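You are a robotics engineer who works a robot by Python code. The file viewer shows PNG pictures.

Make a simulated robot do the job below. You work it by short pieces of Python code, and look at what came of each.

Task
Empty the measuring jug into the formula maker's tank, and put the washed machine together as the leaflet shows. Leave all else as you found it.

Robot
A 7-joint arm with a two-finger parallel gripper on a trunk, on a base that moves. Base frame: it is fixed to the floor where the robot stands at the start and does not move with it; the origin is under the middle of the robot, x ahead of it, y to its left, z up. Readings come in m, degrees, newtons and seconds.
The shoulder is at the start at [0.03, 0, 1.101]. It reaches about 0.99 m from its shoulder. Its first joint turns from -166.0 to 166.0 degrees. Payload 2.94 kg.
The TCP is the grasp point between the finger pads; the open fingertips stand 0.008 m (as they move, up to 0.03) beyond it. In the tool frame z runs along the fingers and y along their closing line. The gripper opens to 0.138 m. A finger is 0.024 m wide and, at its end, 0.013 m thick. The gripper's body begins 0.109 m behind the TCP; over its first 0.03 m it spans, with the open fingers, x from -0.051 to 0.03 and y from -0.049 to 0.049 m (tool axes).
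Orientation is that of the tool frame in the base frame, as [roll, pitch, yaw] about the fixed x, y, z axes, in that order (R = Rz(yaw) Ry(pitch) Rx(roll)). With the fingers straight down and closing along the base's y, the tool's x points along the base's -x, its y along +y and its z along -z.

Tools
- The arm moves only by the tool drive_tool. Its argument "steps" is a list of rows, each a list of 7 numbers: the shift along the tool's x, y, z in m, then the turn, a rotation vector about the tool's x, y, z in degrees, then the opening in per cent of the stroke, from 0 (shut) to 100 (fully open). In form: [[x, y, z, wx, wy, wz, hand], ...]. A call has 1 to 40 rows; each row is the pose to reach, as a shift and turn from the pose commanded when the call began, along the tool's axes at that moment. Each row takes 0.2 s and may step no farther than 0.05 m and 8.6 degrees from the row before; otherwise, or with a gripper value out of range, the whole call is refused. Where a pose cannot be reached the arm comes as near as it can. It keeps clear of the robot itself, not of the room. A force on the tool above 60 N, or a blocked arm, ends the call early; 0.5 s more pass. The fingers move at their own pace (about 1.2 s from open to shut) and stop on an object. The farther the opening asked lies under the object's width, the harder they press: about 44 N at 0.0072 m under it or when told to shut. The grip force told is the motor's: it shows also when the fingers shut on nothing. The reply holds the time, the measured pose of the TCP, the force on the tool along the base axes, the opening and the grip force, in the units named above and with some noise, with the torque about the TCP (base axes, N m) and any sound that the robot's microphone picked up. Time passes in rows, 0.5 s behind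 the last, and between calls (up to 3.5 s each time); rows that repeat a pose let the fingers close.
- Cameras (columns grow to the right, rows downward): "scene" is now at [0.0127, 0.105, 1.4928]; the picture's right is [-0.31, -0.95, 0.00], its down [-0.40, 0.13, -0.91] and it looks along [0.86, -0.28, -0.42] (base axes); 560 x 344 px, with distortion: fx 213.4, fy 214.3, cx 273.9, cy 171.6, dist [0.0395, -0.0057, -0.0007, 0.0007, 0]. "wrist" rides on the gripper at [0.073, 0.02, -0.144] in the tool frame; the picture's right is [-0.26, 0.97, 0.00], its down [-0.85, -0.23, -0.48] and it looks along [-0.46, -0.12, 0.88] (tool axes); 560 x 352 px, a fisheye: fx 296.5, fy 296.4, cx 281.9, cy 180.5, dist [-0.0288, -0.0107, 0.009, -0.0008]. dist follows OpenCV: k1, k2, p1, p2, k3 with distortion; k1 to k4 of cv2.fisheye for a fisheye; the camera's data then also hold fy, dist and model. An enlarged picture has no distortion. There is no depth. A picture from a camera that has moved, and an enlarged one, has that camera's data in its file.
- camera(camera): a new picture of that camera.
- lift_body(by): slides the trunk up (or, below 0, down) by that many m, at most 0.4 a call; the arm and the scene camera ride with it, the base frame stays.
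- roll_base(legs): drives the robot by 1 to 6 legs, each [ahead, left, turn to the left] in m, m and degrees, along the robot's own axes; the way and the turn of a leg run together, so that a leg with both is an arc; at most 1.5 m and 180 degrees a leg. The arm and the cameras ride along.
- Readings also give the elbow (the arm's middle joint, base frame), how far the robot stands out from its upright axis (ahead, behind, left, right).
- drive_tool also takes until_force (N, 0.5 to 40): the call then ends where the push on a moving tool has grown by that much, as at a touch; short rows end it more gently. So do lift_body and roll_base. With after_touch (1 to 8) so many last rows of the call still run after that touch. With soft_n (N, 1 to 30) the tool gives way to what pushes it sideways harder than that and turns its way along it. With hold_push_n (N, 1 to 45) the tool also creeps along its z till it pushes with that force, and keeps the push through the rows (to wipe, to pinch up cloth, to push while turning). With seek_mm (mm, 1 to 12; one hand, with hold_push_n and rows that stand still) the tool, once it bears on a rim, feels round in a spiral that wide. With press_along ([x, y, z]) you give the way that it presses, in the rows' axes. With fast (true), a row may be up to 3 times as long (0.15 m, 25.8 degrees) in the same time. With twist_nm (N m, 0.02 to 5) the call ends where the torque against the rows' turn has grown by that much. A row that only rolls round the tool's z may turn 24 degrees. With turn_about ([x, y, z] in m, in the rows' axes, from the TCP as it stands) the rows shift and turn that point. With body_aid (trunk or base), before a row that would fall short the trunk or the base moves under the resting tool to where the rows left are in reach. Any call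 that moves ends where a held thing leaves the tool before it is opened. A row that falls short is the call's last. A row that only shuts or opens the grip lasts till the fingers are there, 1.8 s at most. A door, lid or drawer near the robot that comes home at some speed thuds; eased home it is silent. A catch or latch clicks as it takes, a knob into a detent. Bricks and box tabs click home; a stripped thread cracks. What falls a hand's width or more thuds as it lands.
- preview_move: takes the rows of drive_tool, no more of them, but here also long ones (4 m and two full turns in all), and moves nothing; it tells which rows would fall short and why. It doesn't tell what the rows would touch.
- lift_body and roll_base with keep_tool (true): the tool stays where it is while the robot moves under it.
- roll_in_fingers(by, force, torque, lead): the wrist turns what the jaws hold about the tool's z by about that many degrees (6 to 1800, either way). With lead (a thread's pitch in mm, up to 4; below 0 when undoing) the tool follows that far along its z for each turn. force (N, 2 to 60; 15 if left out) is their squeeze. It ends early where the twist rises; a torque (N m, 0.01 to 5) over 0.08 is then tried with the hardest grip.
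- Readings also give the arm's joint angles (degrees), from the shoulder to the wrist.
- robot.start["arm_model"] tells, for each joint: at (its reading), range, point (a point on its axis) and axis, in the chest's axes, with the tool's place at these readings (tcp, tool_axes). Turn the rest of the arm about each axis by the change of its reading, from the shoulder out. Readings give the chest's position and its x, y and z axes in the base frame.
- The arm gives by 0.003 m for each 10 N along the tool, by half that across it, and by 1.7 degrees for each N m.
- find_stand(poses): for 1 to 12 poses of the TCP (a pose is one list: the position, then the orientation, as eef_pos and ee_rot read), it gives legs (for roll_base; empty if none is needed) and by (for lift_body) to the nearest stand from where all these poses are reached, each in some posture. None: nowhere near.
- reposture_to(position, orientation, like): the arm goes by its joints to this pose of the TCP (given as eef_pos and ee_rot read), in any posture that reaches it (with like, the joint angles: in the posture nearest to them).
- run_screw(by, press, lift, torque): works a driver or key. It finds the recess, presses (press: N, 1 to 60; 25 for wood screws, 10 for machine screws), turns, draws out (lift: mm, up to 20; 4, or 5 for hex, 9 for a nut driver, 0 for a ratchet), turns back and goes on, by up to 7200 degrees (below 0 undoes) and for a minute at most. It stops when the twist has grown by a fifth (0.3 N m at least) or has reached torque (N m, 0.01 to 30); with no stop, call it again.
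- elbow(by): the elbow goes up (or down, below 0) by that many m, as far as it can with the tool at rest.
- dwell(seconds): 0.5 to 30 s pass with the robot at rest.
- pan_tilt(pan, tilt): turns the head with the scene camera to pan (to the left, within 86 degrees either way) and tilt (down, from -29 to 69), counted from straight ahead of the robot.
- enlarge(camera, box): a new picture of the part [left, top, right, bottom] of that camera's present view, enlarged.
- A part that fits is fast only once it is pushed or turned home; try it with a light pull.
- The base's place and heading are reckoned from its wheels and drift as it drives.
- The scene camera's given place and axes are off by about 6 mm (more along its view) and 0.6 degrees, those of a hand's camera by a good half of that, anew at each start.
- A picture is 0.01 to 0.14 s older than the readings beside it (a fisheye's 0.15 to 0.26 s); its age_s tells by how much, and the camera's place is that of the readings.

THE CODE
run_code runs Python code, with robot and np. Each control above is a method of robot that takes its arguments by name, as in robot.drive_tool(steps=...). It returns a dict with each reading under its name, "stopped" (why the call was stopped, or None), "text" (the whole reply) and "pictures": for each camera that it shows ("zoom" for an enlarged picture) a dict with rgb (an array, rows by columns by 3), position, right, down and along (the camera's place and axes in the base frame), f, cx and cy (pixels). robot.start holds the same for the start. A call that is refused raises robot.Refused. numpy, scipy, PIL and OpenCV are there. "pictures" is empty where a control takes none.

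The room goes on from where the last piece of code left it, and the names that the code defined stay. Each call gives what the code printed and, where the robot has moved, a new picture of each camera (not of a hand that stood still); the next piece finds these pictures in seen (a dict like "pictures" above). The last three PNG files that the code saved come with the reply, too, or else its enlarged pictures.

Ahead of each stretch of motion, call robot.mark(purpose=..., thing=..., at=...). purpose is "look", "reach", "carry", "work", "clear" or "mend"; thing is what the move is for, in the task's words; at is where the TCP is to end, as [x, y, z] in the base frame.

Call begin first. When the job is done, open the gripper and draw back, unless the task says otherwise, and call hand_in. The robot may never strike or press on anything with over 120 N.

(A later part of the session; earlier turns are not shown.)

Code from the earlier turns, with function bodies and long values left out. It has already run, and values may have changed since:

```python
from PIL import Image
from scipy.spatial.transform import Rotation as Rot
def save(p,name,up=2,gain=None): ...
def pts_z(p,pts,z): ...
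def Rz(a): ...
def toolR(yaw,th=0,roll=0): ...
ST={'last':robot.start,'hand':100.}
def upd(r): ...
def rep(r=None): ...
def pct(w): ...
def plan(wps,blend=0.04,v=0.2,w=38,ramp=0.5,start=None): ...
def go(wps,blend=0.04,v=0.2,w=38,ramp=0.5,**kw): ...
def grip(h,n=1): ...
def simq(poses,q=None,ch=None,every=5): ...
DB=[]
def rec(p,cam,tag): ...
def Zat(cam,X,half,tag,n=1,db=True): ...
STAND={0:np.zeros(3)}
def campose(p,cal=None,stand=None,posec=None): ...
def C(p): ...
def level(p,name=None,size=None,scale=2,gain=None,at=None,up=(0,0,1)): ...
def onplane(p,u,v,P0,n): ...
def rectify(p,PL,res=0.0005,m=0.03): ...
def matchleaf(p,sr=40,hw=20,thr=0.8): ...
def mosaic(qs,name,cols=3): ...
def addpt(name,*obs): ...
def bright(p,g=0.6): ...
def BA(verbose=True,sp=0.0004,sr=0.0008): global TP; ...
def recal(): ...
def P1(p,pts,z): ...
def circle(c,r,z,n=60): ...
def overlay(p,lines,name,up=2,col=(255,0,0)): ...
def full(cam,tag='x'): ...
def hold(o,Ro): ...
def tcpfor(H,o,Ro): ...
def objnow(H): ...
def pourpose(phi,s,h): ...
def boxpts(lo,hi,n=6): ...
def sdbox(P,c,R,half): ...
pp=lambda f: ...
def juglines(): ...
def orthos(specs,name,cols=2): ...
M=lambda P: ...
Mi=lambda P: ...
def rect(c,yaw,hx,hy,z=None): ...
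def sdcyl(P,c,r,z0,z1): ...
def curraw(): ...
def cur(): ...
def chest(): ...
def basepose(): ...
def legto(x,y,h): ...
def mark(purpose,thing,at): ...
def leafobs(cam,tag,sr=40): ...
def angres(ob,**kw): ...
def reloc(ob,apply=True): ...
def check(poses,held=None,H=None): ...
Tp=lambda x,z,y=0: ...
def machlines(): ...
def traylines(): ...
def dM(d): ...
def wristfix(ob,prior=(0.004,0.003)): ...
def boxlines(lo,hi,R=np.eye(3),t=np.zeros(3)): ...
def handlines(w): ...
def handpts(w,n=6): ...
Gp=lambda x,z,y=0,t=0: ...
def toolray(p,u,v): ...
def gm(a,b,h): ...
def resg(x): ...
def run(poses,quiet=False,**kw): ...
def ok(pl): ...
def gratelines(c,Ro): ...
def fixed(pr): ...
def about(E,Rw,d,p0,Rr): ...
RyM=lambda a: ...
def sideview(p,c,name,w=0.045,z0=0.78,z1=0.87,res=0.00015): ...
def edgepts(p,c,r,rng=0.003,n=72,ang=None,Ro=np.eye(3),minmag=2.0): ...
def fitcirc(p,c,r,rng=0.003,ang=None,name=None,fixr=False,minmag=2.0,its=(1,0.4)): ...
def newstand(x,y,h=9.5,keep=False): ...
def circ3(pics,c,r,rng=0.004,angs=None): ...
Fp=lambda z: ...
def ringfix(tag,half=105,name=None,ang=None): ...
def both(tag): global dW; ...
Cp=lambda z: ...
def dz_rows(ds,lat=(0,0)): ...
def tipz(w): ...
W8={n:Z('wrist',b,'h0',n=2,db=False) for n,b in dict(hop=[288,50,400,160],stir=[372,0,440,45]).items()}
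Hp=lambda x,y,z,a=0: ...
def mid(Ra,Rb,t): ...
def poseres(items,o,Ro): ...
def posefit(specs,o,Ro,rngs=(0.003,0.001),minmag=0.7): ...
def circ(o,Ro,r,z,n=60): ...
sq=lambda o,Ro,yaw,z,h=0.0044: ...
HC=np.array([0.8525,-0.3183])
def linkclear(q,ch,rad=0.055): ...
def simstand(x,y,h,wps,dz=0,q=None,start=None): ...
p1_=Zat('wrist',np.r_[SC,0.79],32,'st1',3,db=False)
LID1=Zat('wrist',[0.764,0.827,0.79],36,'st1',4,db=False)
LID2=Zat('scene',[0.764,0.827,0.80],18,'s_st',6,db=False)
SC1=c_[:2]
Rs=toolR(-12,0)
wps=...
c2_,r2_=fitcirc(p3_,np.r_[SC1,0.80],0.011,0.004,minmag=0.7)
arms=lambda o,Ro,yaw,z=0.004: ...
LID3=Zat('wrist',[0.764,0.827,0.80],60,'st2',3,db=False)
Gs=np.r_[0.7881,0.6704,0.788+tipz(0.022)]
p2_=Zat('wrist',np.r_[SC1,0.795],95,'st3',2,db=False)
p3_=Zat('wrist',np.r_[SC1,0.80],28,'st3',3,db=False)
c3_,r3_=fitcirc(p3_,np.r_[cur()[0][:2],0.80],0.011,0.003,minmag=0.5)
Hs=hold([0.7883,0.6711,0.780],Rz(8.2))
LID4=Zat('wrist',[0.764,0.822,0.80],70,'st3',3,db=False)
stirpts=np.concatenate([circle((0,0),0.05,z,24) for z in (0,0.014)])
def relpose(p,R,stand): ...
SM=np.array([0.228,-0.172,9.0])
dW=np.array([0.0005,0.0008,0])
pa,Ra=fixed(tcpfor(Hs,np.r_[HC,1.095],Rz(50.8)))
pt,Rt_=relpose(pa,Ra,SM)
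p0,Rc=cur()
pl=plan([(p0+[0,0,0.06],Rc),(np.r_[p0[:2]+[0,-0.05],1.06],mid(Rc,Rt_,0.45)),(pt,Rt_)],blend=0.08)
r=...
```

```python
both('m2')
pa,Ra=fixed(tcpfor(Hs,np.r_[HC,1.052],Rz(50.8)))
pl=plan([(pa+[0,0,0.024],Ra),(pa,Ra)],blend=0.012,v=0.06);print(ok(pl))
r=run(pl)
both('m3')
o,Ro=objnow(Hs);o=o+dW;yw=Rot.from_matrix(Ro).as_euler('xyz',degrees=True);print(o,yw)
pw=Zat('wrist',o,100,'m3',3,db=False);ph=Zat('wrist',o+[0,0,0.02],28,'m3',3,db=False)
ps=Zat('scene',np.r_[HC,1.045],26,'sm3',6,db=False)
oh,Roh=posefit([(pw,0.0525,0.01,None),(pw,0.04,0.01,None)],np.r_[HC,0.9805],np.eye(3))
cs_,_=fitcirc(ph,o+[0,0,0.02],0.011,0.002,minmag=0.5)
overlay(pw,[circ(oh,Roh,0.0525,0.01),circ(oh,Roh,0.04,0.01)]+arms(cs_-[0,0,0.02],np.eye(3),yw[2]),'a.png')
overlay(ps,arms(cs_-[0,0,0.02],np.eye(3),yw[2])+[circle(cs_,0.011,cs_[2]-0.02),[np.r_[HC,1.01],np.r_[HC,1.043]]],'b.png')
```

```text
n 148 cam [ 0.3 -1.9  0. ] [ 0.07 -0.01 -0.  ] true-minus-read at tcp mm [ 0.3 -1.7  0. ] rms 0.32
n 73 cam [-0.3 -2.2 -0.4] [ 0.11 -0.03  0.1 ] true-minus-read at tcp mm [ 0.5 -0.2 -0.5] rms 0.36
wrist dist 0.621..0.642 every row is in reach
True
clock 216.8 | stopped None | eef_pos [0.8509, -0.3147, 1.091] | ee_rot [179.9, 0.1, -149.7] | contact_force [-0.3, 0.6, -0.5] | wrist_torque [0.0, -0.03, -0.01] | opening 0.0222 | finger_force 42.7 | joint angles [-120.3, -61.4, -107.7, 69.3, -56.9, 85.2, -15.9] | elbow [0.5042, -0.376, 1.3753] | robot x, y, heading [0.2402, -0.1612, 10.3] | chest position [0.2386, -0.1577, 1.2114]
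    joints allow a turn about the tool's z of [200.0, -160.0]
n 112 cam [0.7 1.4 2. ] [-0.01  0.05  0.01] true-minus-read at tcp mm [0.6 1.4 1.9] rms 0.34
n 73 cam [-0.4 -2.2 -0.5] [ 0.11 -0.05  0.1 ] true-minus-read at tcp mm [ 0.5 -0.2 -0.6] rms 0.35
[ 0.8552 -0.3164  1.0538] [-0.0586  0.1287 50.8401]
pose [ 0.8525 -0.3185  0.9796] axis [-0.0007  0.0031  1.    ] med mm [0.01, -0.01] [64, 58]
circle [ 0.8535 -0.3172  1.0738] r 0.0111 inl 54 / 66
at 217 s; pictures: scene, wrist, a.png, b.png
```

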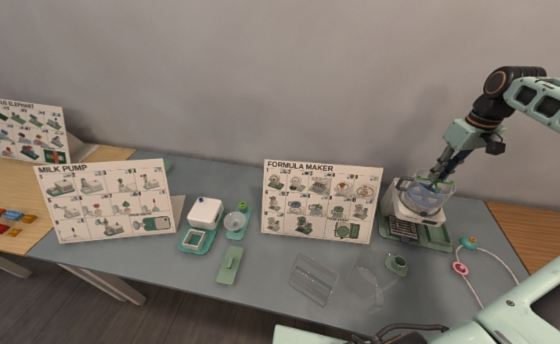

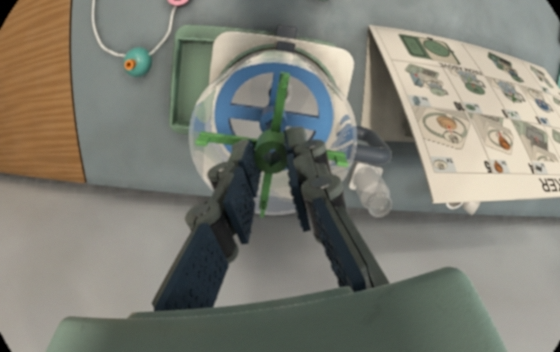

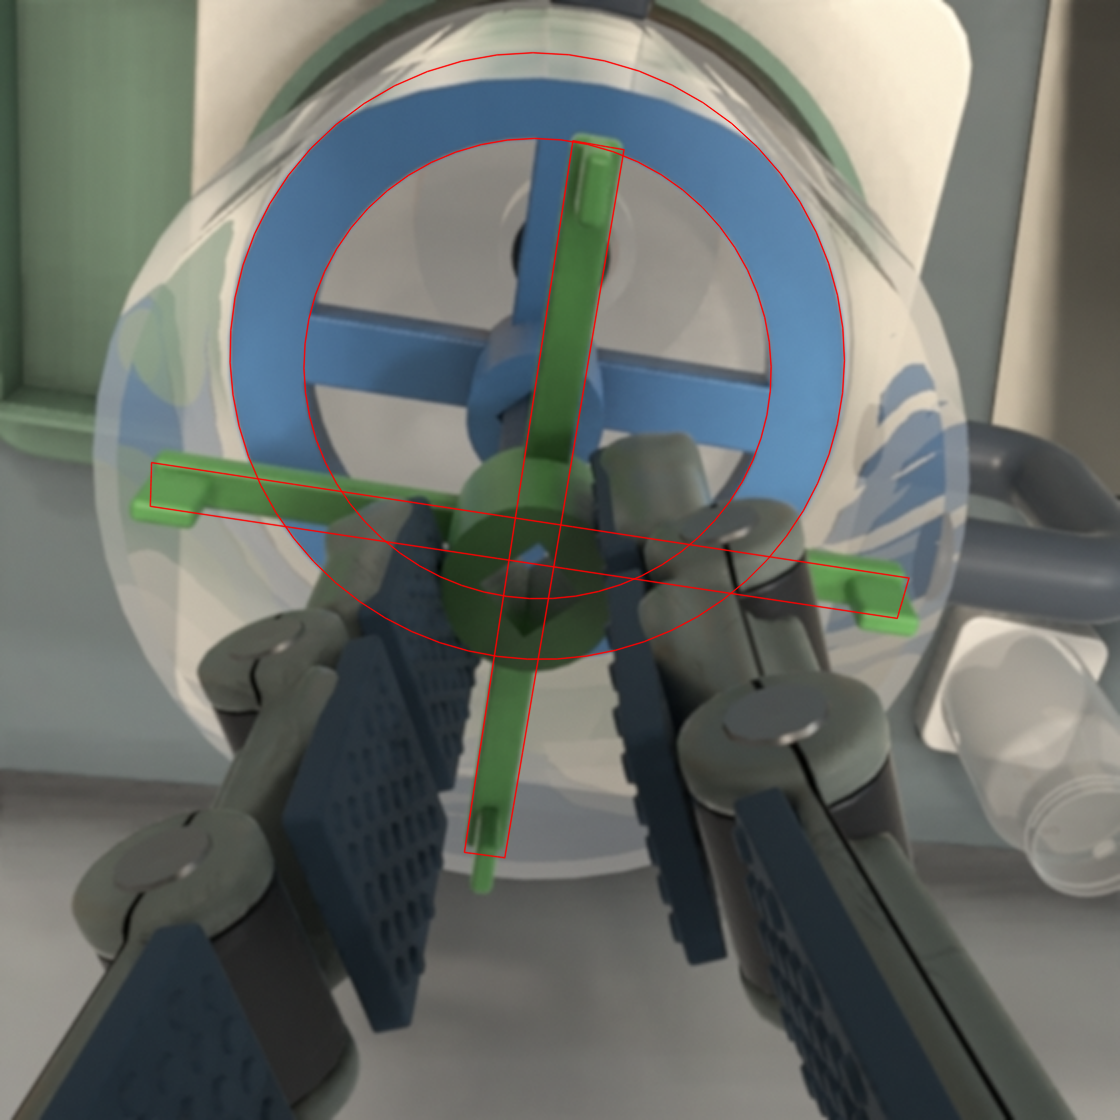

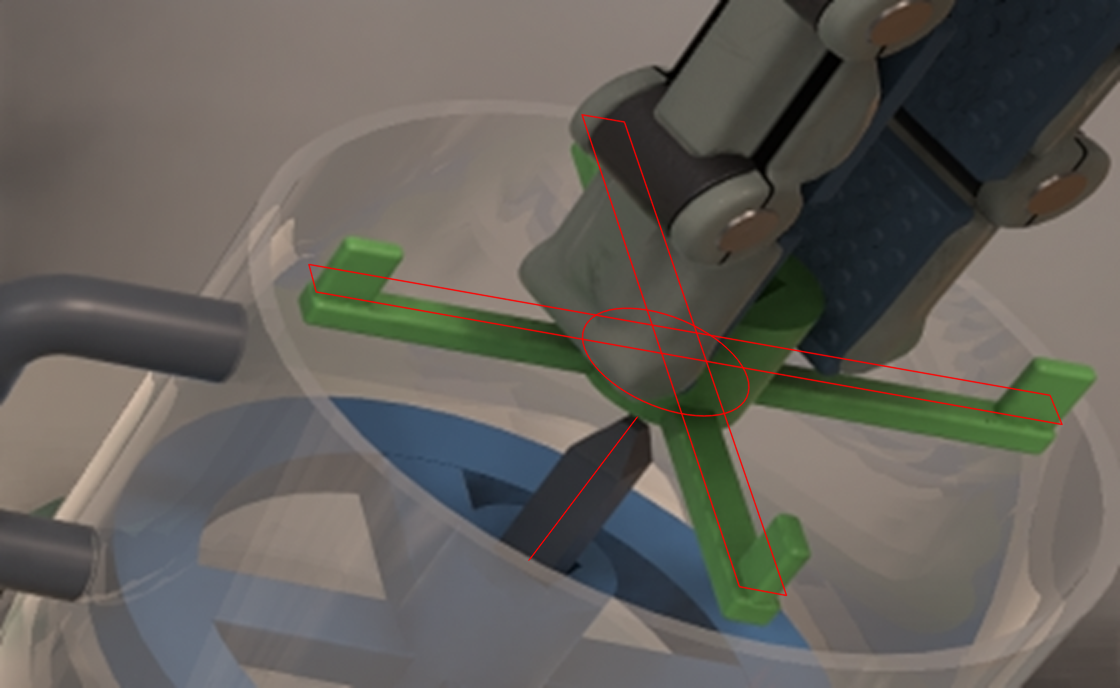

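```python
p0,Rc=cur()
pl=plan([(p0+[-0.0008,-0.0008,-0.005],Rc),(p0+[-0.0008,-0.0005,-0.051],Rc)],blend=0.002,v=0.03)
r=run(pl,until_force=12)
print(cur()[0]-p0)
ps=Zat('scene',np.r_[HC,1.02],26,'sm3',5,db=False);save(ps,'a.png')
pw=Zat('wrist',np.r_[HC,1.02],70,'m4',2,db=False);save(pw,'b.png')
```

```text
clock 219.8 | stopped stopped in row 12: the force on the tool changed by as much as was asked; the commanded pose now lies on the row's line, as far along as the tool got | eef_pos [0.8494, -0.3147, 1.0517] | ee_rot [179.9, 0.2, -149.6] | contact_force [1.4, 0.4, 4.2] | wrist_torque [0.01, 0.02, -0.02] | opening 0.0222 | finger_force 42.9 | joint angles [-119.6, -63.9, -109.3, 72.5, -58.9, 81.1, -14.4] | elbow [0.5031, -0.3827, 1.3595] | robot x, y, heading [0.2403, -0.1612, 10.3] | chest position [0.2383, -0.1576, 1.2113]
    joints allow a turn about the tool's z of [200.0, -160.0]
    stopped in row 12 the force on the tool changed by as much as was asked; the commanded pose now lies on the row's line, as far along as the tool got
[-0.0015 -0.     -0.0393]
at 220 s; pictures: scene, wrist, a.png, b.png
```

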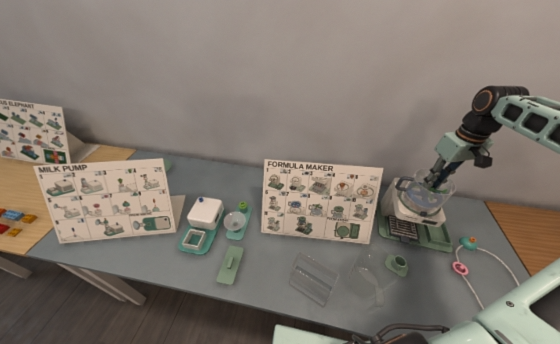

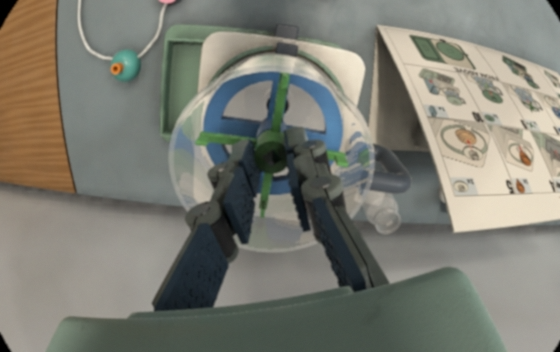

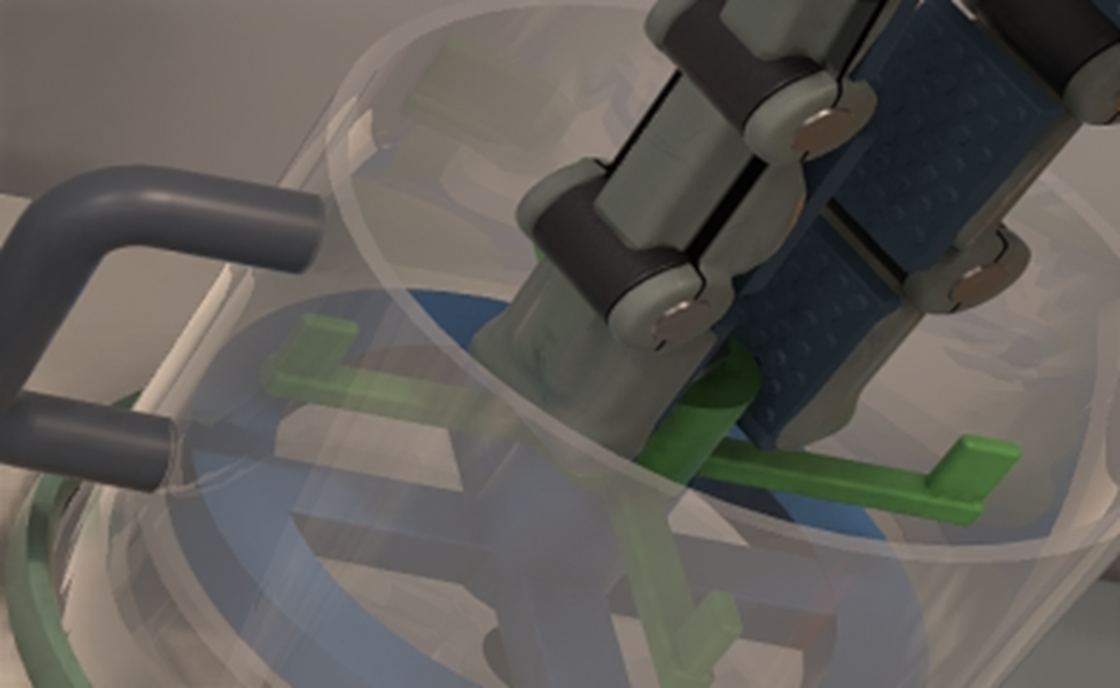

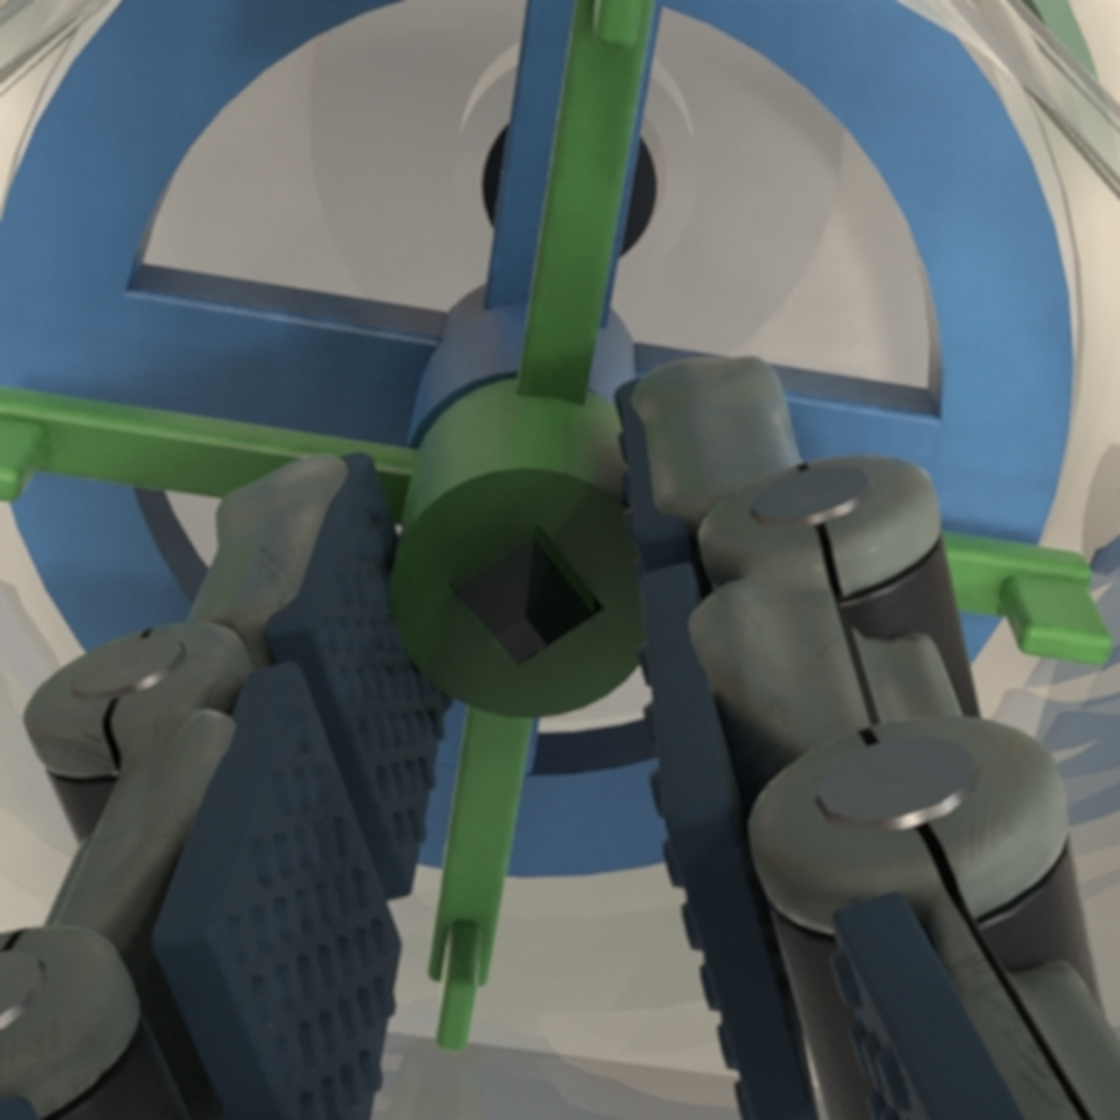

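```python
p0,Rc=cur()
mark('work','green stirrer',p0)
r=go([(p0+[0,0,-0.007],Rc)],v=0.012,until_force=15)
print(cur()[0]-p0)
p1,Rc=cur()
top=np.r_[p1[:2],1.13]
mark('clear','green stirrer',top)
r=grip(pct(0.032))
pl=plan([(p1+[0,0,0.035],Rc),(top,toolR(25),pct(0.04))],v=0.14)
print(ok(pl));r=run(pl)
both('m5')
pw=Zat('wrist',np.r_[HC,1.02],75,'m5',3,db=False)
os2,Ros2=posefit([(pw,0.011,0.0,None)],np.r_[HC,1.0305],np.eye(3),rngs=(0.002,0.0007))
oh,Roh=posefit([(pw,0.0525,0.01,None),(pw,0.04,0.01,None)],np.r_[HC,0.9805],np.eye(3))
overlay(pw,[circle(HC,0.011,1.0305),circle(HC,0.058,1.053)],'a.png')
for p in (LID1,LID3,LID4,LID2): fitcirc(p,[0.766,0.822,0.79],0.0585,0.008,minmag=0.7)
```

```text
clock 221.2 | stopped None | eef_pos [0.8491, -0.3148, 1.0517] | ee_rot [180.0, 0.3, -149.9] | contact_force [-0.7, -1.0, 14.6] | wrist_torque [0.04, 0.12, 0.01] | opening 0.0222 | finger_force 43.1 | joint angles [-119.7, -64.0, -109.4, 72.4, -59.0, 81.0, -14.4] | elbow [0.5048, -0.3847, 1.3613] | robot x, y, heading [0.2402, -0.1612, 10.3] | chest position [0.2371, -0.1593, 1.2109]
    joints allow a turn about the tool's z of [200.0, -160.0]
[-0.0003 -0.0001  0.    ]
clock 222.5 | stopped None | eef_pos [0.8494, -0.315, 1.0514] | ee_rot [179.9, 0.2, -149.7] | contact_force [-0.1, -0.4, -0.1] | wrist_torque [0.01, 0.01, -0.03] | opening 0.0321 | finger_force 0.0 | joint angles [-119.7, -63.9, -109.4, 72.3, -58.8, 81.2, -14.6] | elbow [0.5048, -0.3847, 1.3613] | robot x, y, heading [0.2402, -0.1612, 10.3] | chest position [0.2383, -0.159, 1.2116]
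    mean force [0.1, -0.13, 0.16]
    joints allow a turn about the tool's z of [200.0, -160.0]
wrist dist 0.614..0.633 every row is in reach
True
clock 224.1 | stopped None | eef_pos [0.8469, -0.3143, 1.1236] | ee_rot [179.9, 0.0, -154.8] | contact_force [-1.0, 0.1, 0.1] | wrist_torque [0.02, -0.01, -0.01] | opening 0.0391 | finger_force 0.0 | joint angles [-120.6, -59.0, -107.1, 67.4, -55.0, 87.9, -12.1] | elbow [0.5033, -0.3662, 1.387] | robot x, y, heading [0.2403, -0.1612, 10.3] | chest position [0.2382, -0.159, 1.2116]
    joints allow a turn about the tool's z of [200.0, -160.0]
n 130 cam [ 0.6 -0.1 -3.3] [-0.02 -0.05 -0.06] true-minus-read at tcp mm [ 0.8 -0.3 -3.2] rms 0.33
n 73 cam [-0.5 -2.3 -0.6] [ 0.11 -0.05  0.1 ] true-minus-read at tcp mm [ 0.4 -0.3 -0.6] rms 0.35
pose [ 0.8528 -0.3177  1.032 ] axis [-0.0092 -0.011   0.9999] med mm [-0.01] [70]
pose [ 0.8521 -0.3183  0.98  ] axis [ 0.0015 -0.0022  1.    ] med mm [0.03, 0.01] [67, 59]
circle [0.7695 0.8355 0.79  ] r 0.0597 inl 27 / 46
circle [0.767  0.8434 0.79  ] r 0.0593 inl 56 / 56
circle [0.7672 0.8439 0.79  ] r 0.0595 inl 72 / 72
circle [0.768  0.8454 0.79  ] r 0.0583 inl 15 / 39
at 224 s; pictures: scene, wrist, a.png
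```

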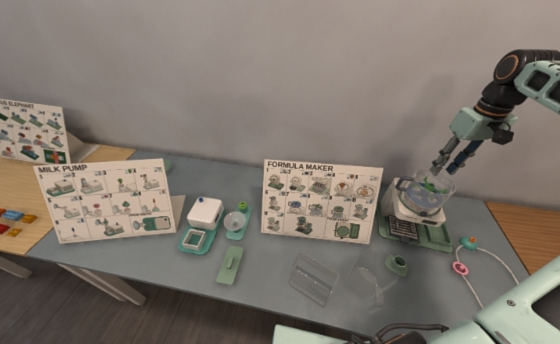

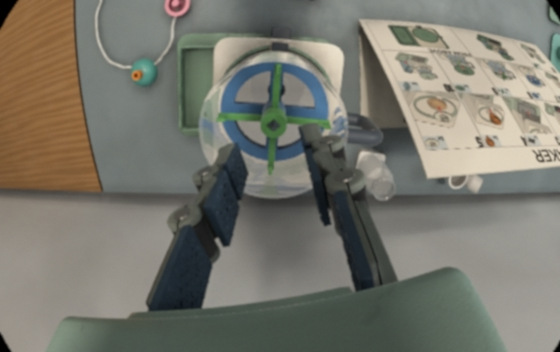

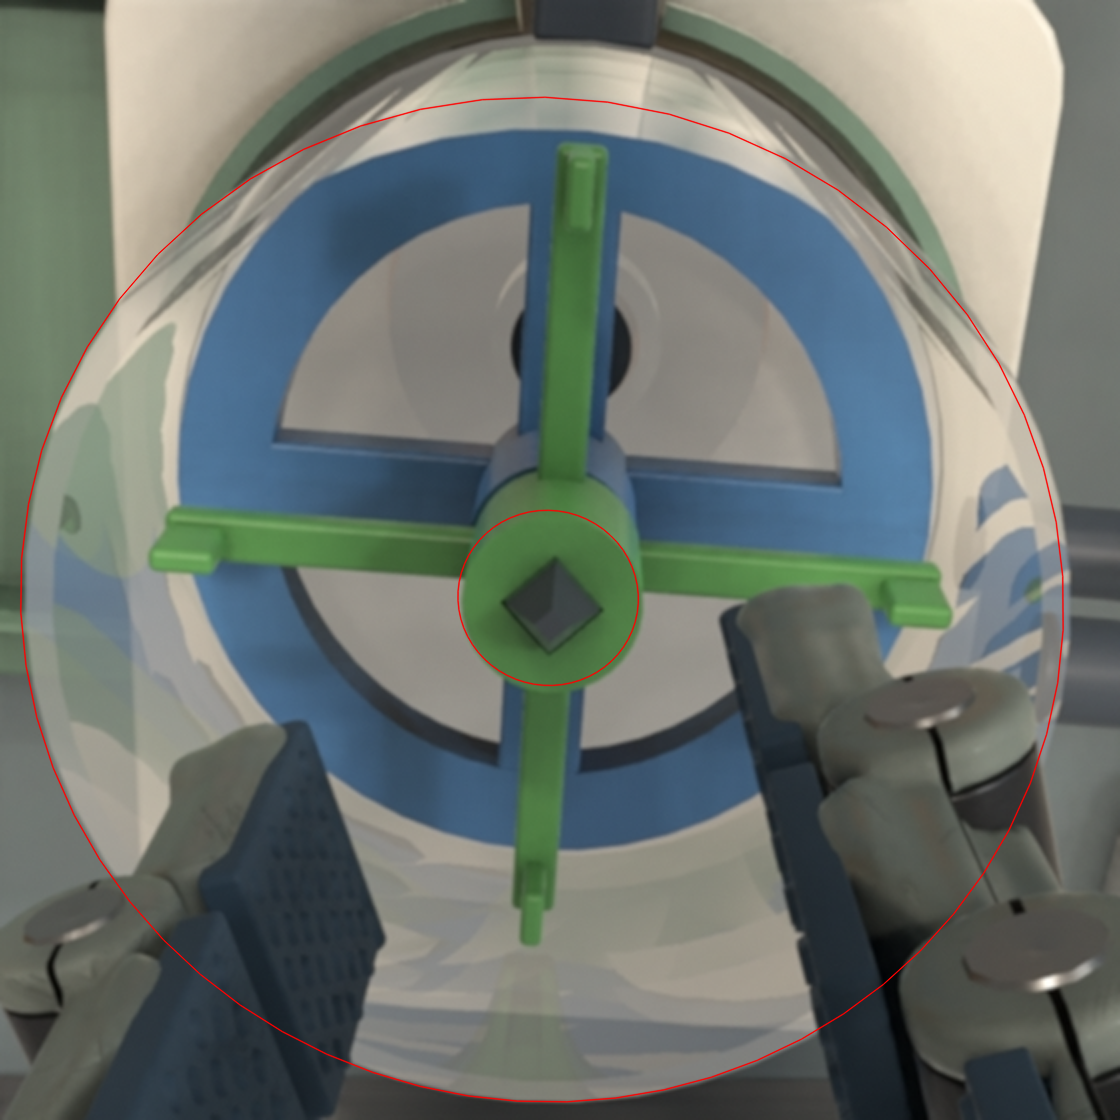

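```python
X=circ3([LID1,LID3,LID4],[0.767,0.844,0.79],0.0593,0.004)
ol,Rol=posefit([(p,0.059,0,None) for p in (LID3,LID4)]+[(LID2,0.059,0,np.linspace(-75,100,50))],X,np.eye(3))
ims=[sideview(p,ol,None,0.065,0.76,0.84,0.00025) for p in (LID2,LID4,LID1,LID3)]
mosaic([dict(rgb=bright(i) if False else np.clip(i*1.5,0,255).astype(np.uint8),cx=0,cy=0) for i in ims],'a.png',2)
L=[circle(ol,0.059,ol[2]),circle(ol,0.014,ol[2]+0.008),circle(ol,0.014,ol[2]+0.018)]
overlay(LID4,L,'b.png');overlay(LID2,L,'c.png')
for s,dz in [((0.115,0.59,22),0),((0.115,0.59,22),-0.05),((0.11,0.61,22),0)]:
    print(s,dz);simstand(*s,[(np.r_[0.767,0.82,1.11],toolR(30)),(np.r_[0.767,0.844,0.98],None),(np.r_[0.767,0.844,0.825],None)],dz=dz)
```

```text
circle [0.7683 0.8423 0.79  ] r 0.0598 inl 72 / 72
circle [0.767  0.8434 0.79  ] r 0.0593 inl 60 / 60
circle [0.7672 0.8439 0.79  ] r 0.0596 inl 72 / 72
3d [0.7688 0.8482 0.7835] [0.0006, 0.0007, 0.0005]
pose [0.767  0.843  0.7907] axis [ 0.0024 -0.0111  0.9999] med mm [-0.01, 0.07, -0.08] [60, 72, 36]
(0.115, 0.59, 22) 0
0 [0.743 0.566 1.123] [-121.  -59. -107.   67.  -55.   88.  -11.] err 0.0001 elb [0.41 0.44 1.39]
6 [0.764 0.786 1.111] [-150.  -64. -111.   51.  -57.   91.    8.] err 0.0001 elb [0.47 0.59 1.36]
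12 [0.767 0.844 0.895] [-158.  -81. -119.   51.  -64.   74.   14.] err 0.0000 elb [0.5  0.63 1.25]
15 [0.767 0.844 0.825] [-163.  -84. -133.   46.  -53.   65.   10.] err 0.0001 elb [0.5  0.65 1.23]
{'pleaf': 0.077, 'wall': 0.064}
16 rows {}
(0.115, 0.59, 22) -0.05
0 [0.743 0.566 1.075] [-122.  -59. -107.   67.  -55.   88.  -11.] err 0.0001 elb [0.41 0.44 1.34]
6 [0.764 0.784 1.105] [-153.  -62. -111.   45.  -56.   96.    5.] err 0.0001 elb [0.47 0.6  1.32]
12 [0.767 0.844 0.895] [-157.  -77. -117.   51.  -63.   78.   14.] err 0.0000 elb [0.5  0.62 1.22]
15 [0.767 0.844 0.825] [-158.  -83. -121.   50.  -64.   72.   14.] err 0.0001 elb [0.5  0.63 1.19]
{'pleaf': 0.055, 'wall': 0.064}
16 rows {}
(0.11, 0.61, 22) 0
0 [0.738 0.585 1.123] [-121.  -59. -107.   67.  -55.   88.  -11.] err 0.0001 elb [0.41 0.46 1.39]
6 [0.764 0.797 1.109] [-150.  -65. -111.   50.  -57.   91.    7.] err 0.0000 elb [0.47 0.61 1.35]
12 [0.767 0.844 0.892] [-156.  -81. -120.   52.  -64.   73.   13.] err 0.0000 elb [0.5  0.64 1.25]
15 [0.767 0.844 0.825] [-160.  -84. -132.   48.  -55.   65.    9.] err 0.0001 elb [0.5  0.66 1.23]
{'pleaf': 0.077, 'wall': 0.064}
16 rows {}
at 224 s; pictures: a.png, b.png, c.png
```

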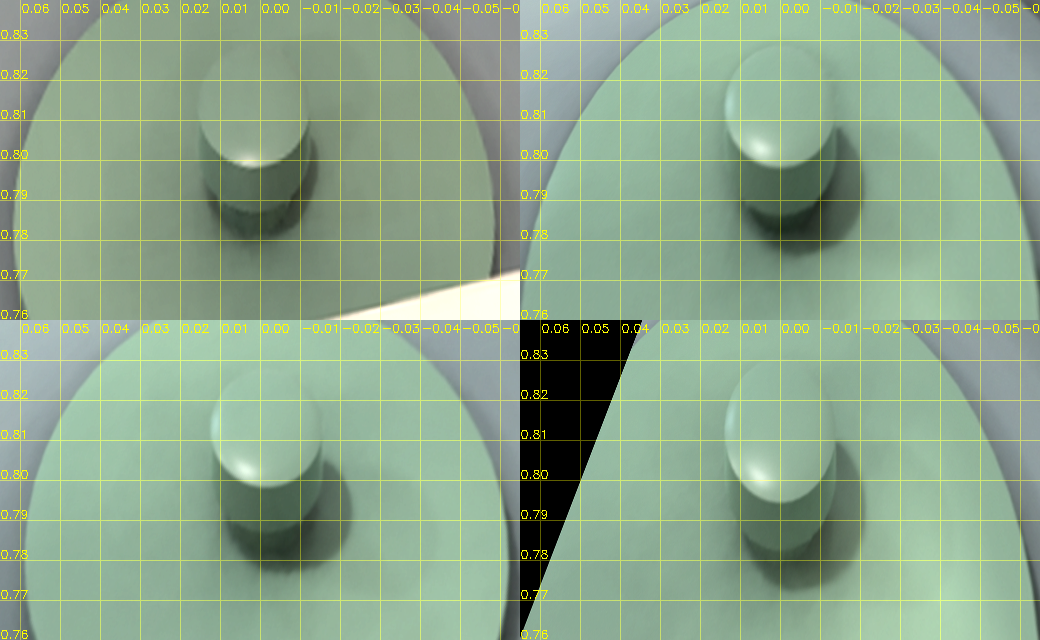

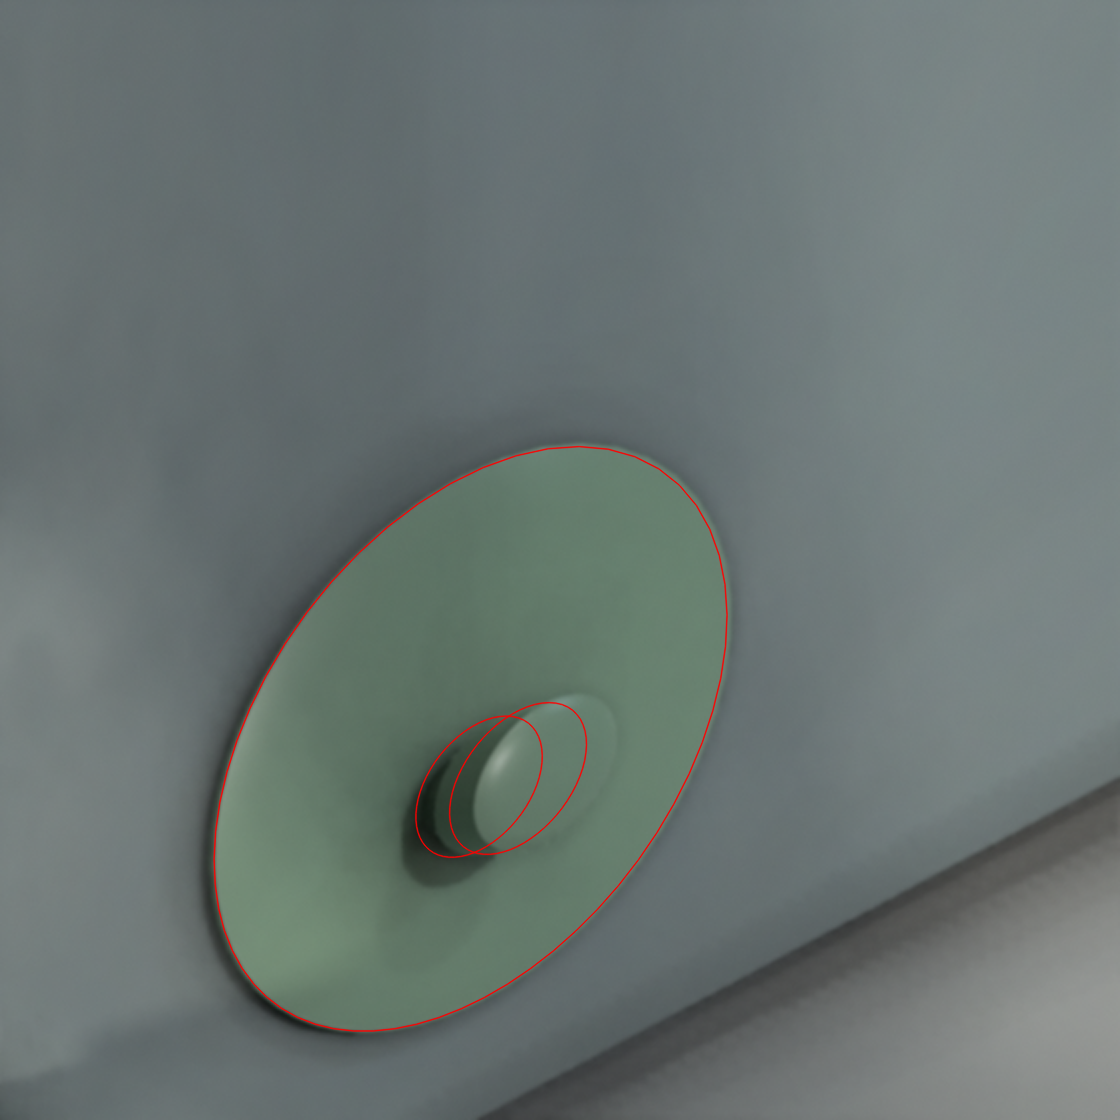

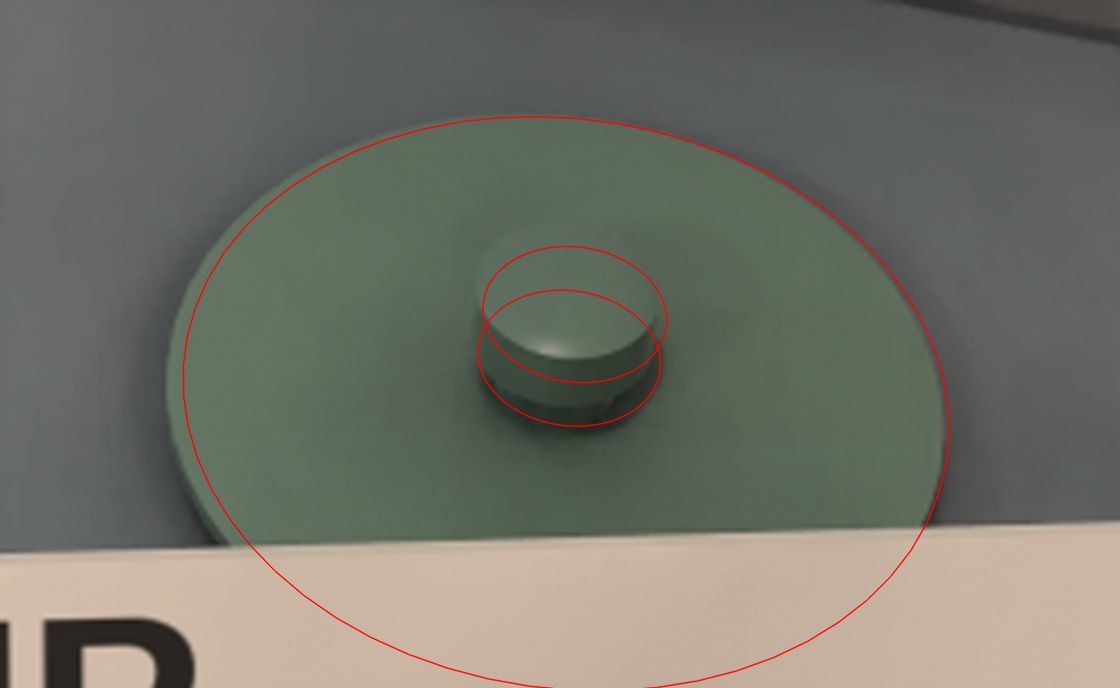

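```python
print({k:v for k,v in robot.start.items() if k in ('stands out','eef_pos','elbow','chest position')})
p=Zat('scene',[0.29,0.90,0.35],60,'sm5',3,db=False)
overlay(p,[[[0.29,0.90,0],[0.29,0.90,0.75]],circle((0.113,0.592),0.283,0.0),circle((0.113,0.592),0.283,0.25)],'a.png')
im=np.array(Image.open('a.png'));Image.fromarray(np.clip(im*1.8,0,255).astype(np.uint8)).save('a.png')
print([ (i,d['cam'],d['tag'],d['rgb'].shape) for i,d in enumerate(DB)][:12]);print(W8.keys())
import os;print(len(os.listdir('.')),sorted(os.listdir('.'))[:30])
```

```text
{'eef_pos': [0.1641, -0.2957, 1.1], 'elbow': [-0.0291, -0.0156, 1.4564], 'stands out': [0.283, 0.283, 0.283, 0.388], 'chest position': [-0.0001, 0.0011, 1.1013]}
[(0, 'scene', 's0', (344, 560, 3)), (1, 'scene', 's0', (344, 560, 3)), (2, 'scene', 's0', (344, 560, 3)), (3, 'scene', 's0', (344, 560, 3)), (4, 'scene', 's0', (344, 560, 3)), (5, 'scene', 's0', (344, 560, 3)), (6, 'scene', 's0', (344, 560, 3)), (7, 'scene', 's0', (344, 560, 3)), (8, 'scene', 's0', (344, 560, 3)), (9, 'scene', 's0', (344, 560, 3)), (10, 'scene', 's1', (344, 560, 3)), (11, 'scene', 's1', (344, 560, 3))]
dict_keys(['hop', 'stir'])
10 ['.link', '.mark', '.new', '.shown', 'a.png', 'b.png', 'c.png', 'now.json', 'pics', 'printed.txt']
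at 224 s; pictures: a.png
```

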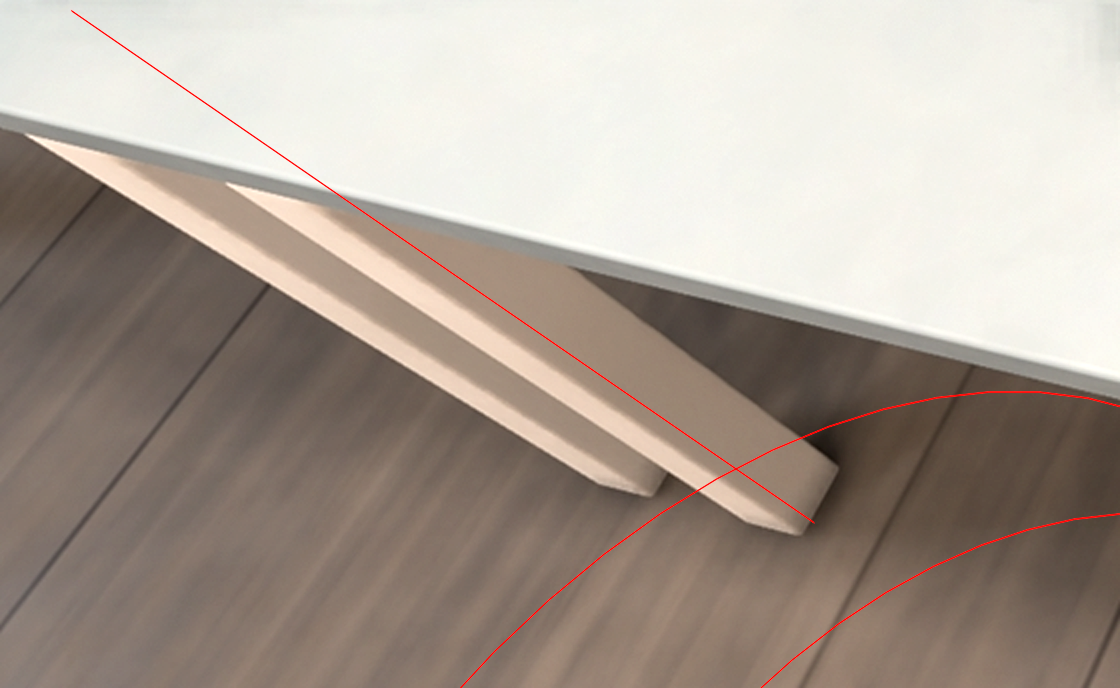

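```python
print(pts_z(p,[(800,535),(838,467),(745,521)],0))
P_=robot.start['pictures'];print(P_.keys())
Image.fromarray(np.clip(P_['wrist']['rgb']*1.5,0,255).astype(np.uint8)).resize((1120,704)).save('a.png')
```

```text
[[0.2807 0.9026 0.    ]
 [0.3225 0.9099 0.    ]
 [0.2734 0.9441 0.    ]]
dict_keys(['scene', 'wrist'])
at 224 s; pictures: a.png
```

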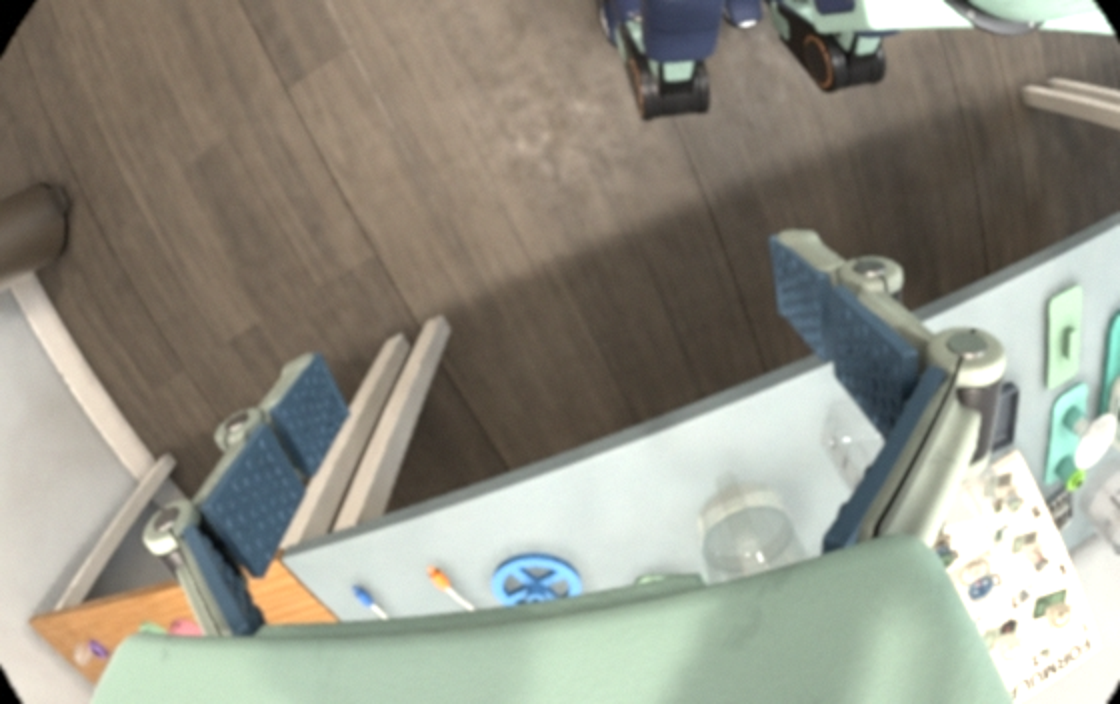

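```python
def legfrom(b,x,y,h):
    bx,by,bh=b;d=Rz(-bh)[:2,:2]@np.array([x-bx,y-by]);t=np.radians(h-bh)
    if abs(t)>1e-3:
        V=np.array([[np.sin(t),np.cos(t)-1],[1-np.cos(t),np.sin(t)]])/t; d=np.linalg.solve(V,d)
    return [round(float(d[0]),4),round(float(d[1]),4),round(float(h-bh),2)]
def newstands(L):
    b=basepose();legs=[]
    for s in L: legs.append(legfrom(b,*s));b=s
    print(legs);r=upd(robot.roll_base(legs=legs));rep(r)
    s=ST['stand'];ST['stand']=s+1;STAND[s+1]=STAND[s].copy();return r
LC=np.array([0.7675,0.8445])
mark('reach','round hopper lid',np.r_[LC,0.827])
r=newstands([(0.135,0.36,13.5),(0.100,0.615,22.5)])
ob=leafobs('scene','s_ld')+leafobs('wrist','ld0');print(len(ob))
if len(ob)>8: reloc(ob)
print(basepose(),cur()[0])
p1_=Zat('wrist',np.r_[LC,0.79],45,'ld0',3,db=False)
c_,_=fitcirc(p1_,np.r_[LC,0.789],0.06,0.01,name='a.png',minmag=0.7,its=(1,0.5,0.15))
Rl=toolR(30)
wps=[(np.r_[c_[:2]+[0.005,-0.06],1.085],Rl,pct(0.045)),(np.r_[c_[:2],0.97],Rl,pct(0.048)),(np.r_[c_[:2],0.865],Rl,pct(0.048))]
pl=plan(wps+[(np.r_[c_[:2],0.826],Rl)],blend=0.06);check(pl);print(ok(pl))
q=simq(pl);print(linkclear(q,chest()))
```

```text
[[0.0032, 0.535, 3.17], [0.0456, 0.2536, 9.0]]
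clock 231.7 | stopped None | eef_pos [0.7301, 0.5736, 1.1221] | ee_rot [-179.9, 0.1, -142.7] | contact_force [0.8, -0.4, -0.1] | wrist_torque [0.04, -0.01, -0.04] | opening 0.0391 | finger_force 0.1 | joint angles [-120.6, -59.0, -107.1, 67.4, -55.1, 87.9, -12.1] | elbow [0.401, 0.4522, 1.3891] | robot x, y, heading [0.1015, 0.6015, 22.4] | chest position [0.1022, 0.5988, 1.2106]
77
n 77 stand [-0.0025  0.0087  0.0029] rms mm 0.34 shift at machine [-0.0025  0.0088]
[ 0.0989  0.6102 22.4029] [0.7275 0.5824 1.1221]
circle [0.768  0.8447 0.789 ] r 0.0600 inl 72 / 72
15 rows {}
wrist dist 0.629..0.689 every row is in reach
True
0 [0.729 0.59  1.121] [-122.  -59. -107.   67.  -55.   88.  -11.] err 0.0001 elb [0.4  0.46 1.39]
5 [0.766 0.755 1.087] [-145.  -66. -112.   52.  -58.   89.    3.] err 0.0000 elb [0.46 0.58 1.35]
10 [0.768 0.844 0.93 ] [-157.  -80. -118.   47.  -63.   78.   10.] err 0.0000 elb [0.48 0.64 1.26]
14 [0.768 0.845 0.826] [-163.  -84. -139.   41.  -46.   65.    4.] err 0.0001 elb [0.48 0.68 1.22]
{'pleaf': 0.075, 'wall': 0.063}
at 232 s; pictures: scene, wrist, a.png
```

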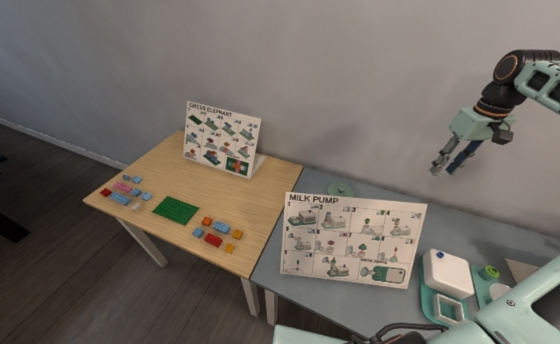

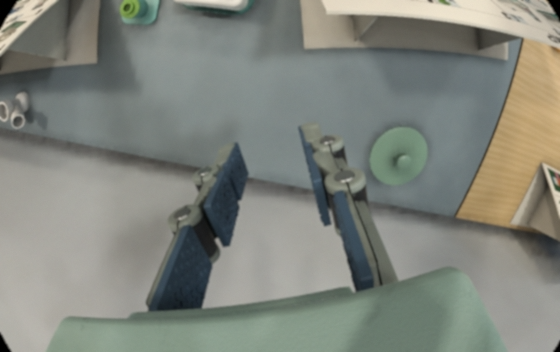

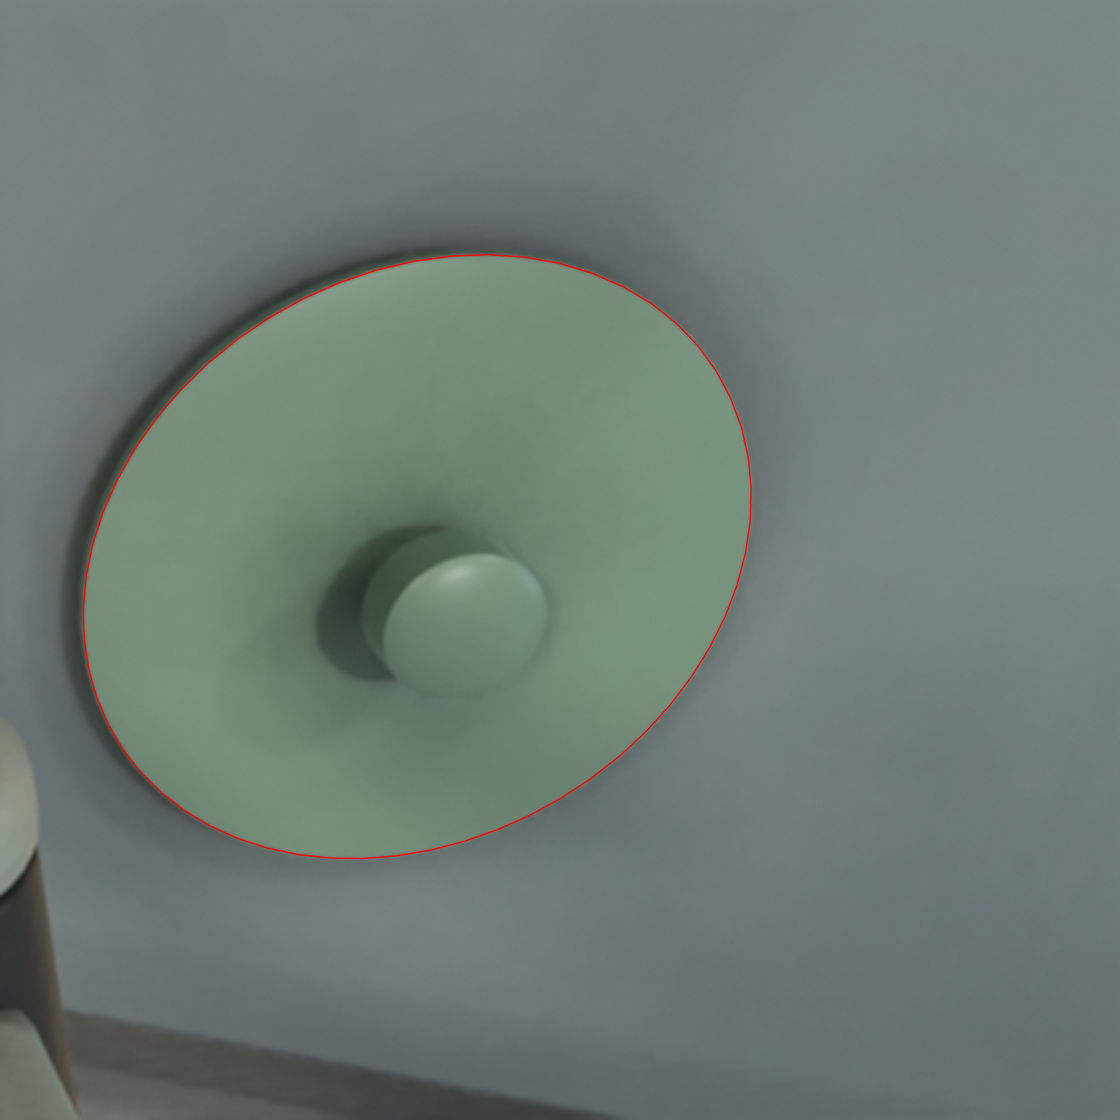

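```python
Rl=toolR(28,6);print(Rl[:,2])
KN=np.r_[c_[:2],0.807]
Gl=KN-Rl[:,2]*(tipz(0.028)-0.0105)
wps=[(np.r_[Gl[:2]+[0.005,-0.06],1.085],mid(cur()[1],Rl,0.6),pct(0.045)),(np.r_[Gl[:2],0.97],Rl,pct(0.048)),(Gl+[0,0,0.04],Rl,pct(0.048))]
pl=plan(wps+[(Gl,Rl)],blend=0.06);check(pl)
q=simq(pl,every=20);print(linkclear(q,chest()))
if Rl[0,2]>0 and ok(pl):
    r=run(plan(wps,blend=0.06))
    p2_=Zat('wrist',np.r_[c_[:2],0.79],95,'ld1',2,db=False)
    ol,Rol=posefit([(p2_,0.06,0,np.linspace(105,315,60))],np.r_[c_[:2],0.789],np.eye(3),rngs=(0.004,0.001))
    c2_,_=fitcirc(p2_,np.r_[c_[:2],0.789],0.06,0.004,minmag=0.7)
    ck,_=fitcirc(p2_,np.r_[c2_[:2],0.813],0.014,0.002,minmag=0.3)
    overlay(p2_,[circle(c2_,0.06,0.789),circle(c2_,0.014,0.813),circle(c2_,0.014,0.801)],'a.png');print(cur()[0],Gl)
```

```text
[ 0.0923  0.0491 -0.9945]
15 rows {}
0 [0.729 0.59  1.121] [-121.  -59. -107.   68.  -55.   88.  -11.] err 0.0001 elb [0.4  0.46 1.39]
14 [0.766 0.844 0.827] [-154.  -84. -125.   56.  -66.   60.   18.] err 0.0000 elb [0.49 0.62 1.23]
{'pleaf': 0.069, 'wall': 0.092}
wrist dist 0.628..0.659 every row is in reach
clock 234.9 | stopped None | eef_pos [0.7679, 0.8366, 0.8675] | ee_rot [179.9, 5.9, -151.9] | contact_force [-0.4, 0.0, -0.1] | wrist_torque [0.0, 0.0, -0.01] | opening 0.0481 | finger_force 0.1 | joint angles [-151.5, -81.4, -120.2, 59.0, -67.8, 64.0, 19.1] | elbow [0.4906, 0.6037, 1.2481] | robot x, y, heading [0.1014, 0.6018, 22.4] | chest position [0.1017, 0.6008, 1.2105]
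    joints allow a turn about the tool's z of [160.0, -190.0]
pose [0.766  0.8446 0.7843] axis [-0.0006 -0.0005  1.    ] med mm [0.0] [59]
circle [0.7641 0.8442 0.789 ] r 0.0587 inl 61 / 66
circle [0.7639 0.8442 0.813 ] r 0.0137 inl 68 / 72
[0.7653 0.8454 0.8675] [0.7661 0.8437 0.8274]
at 235 s; pictures: scene, wrist, a.png
```

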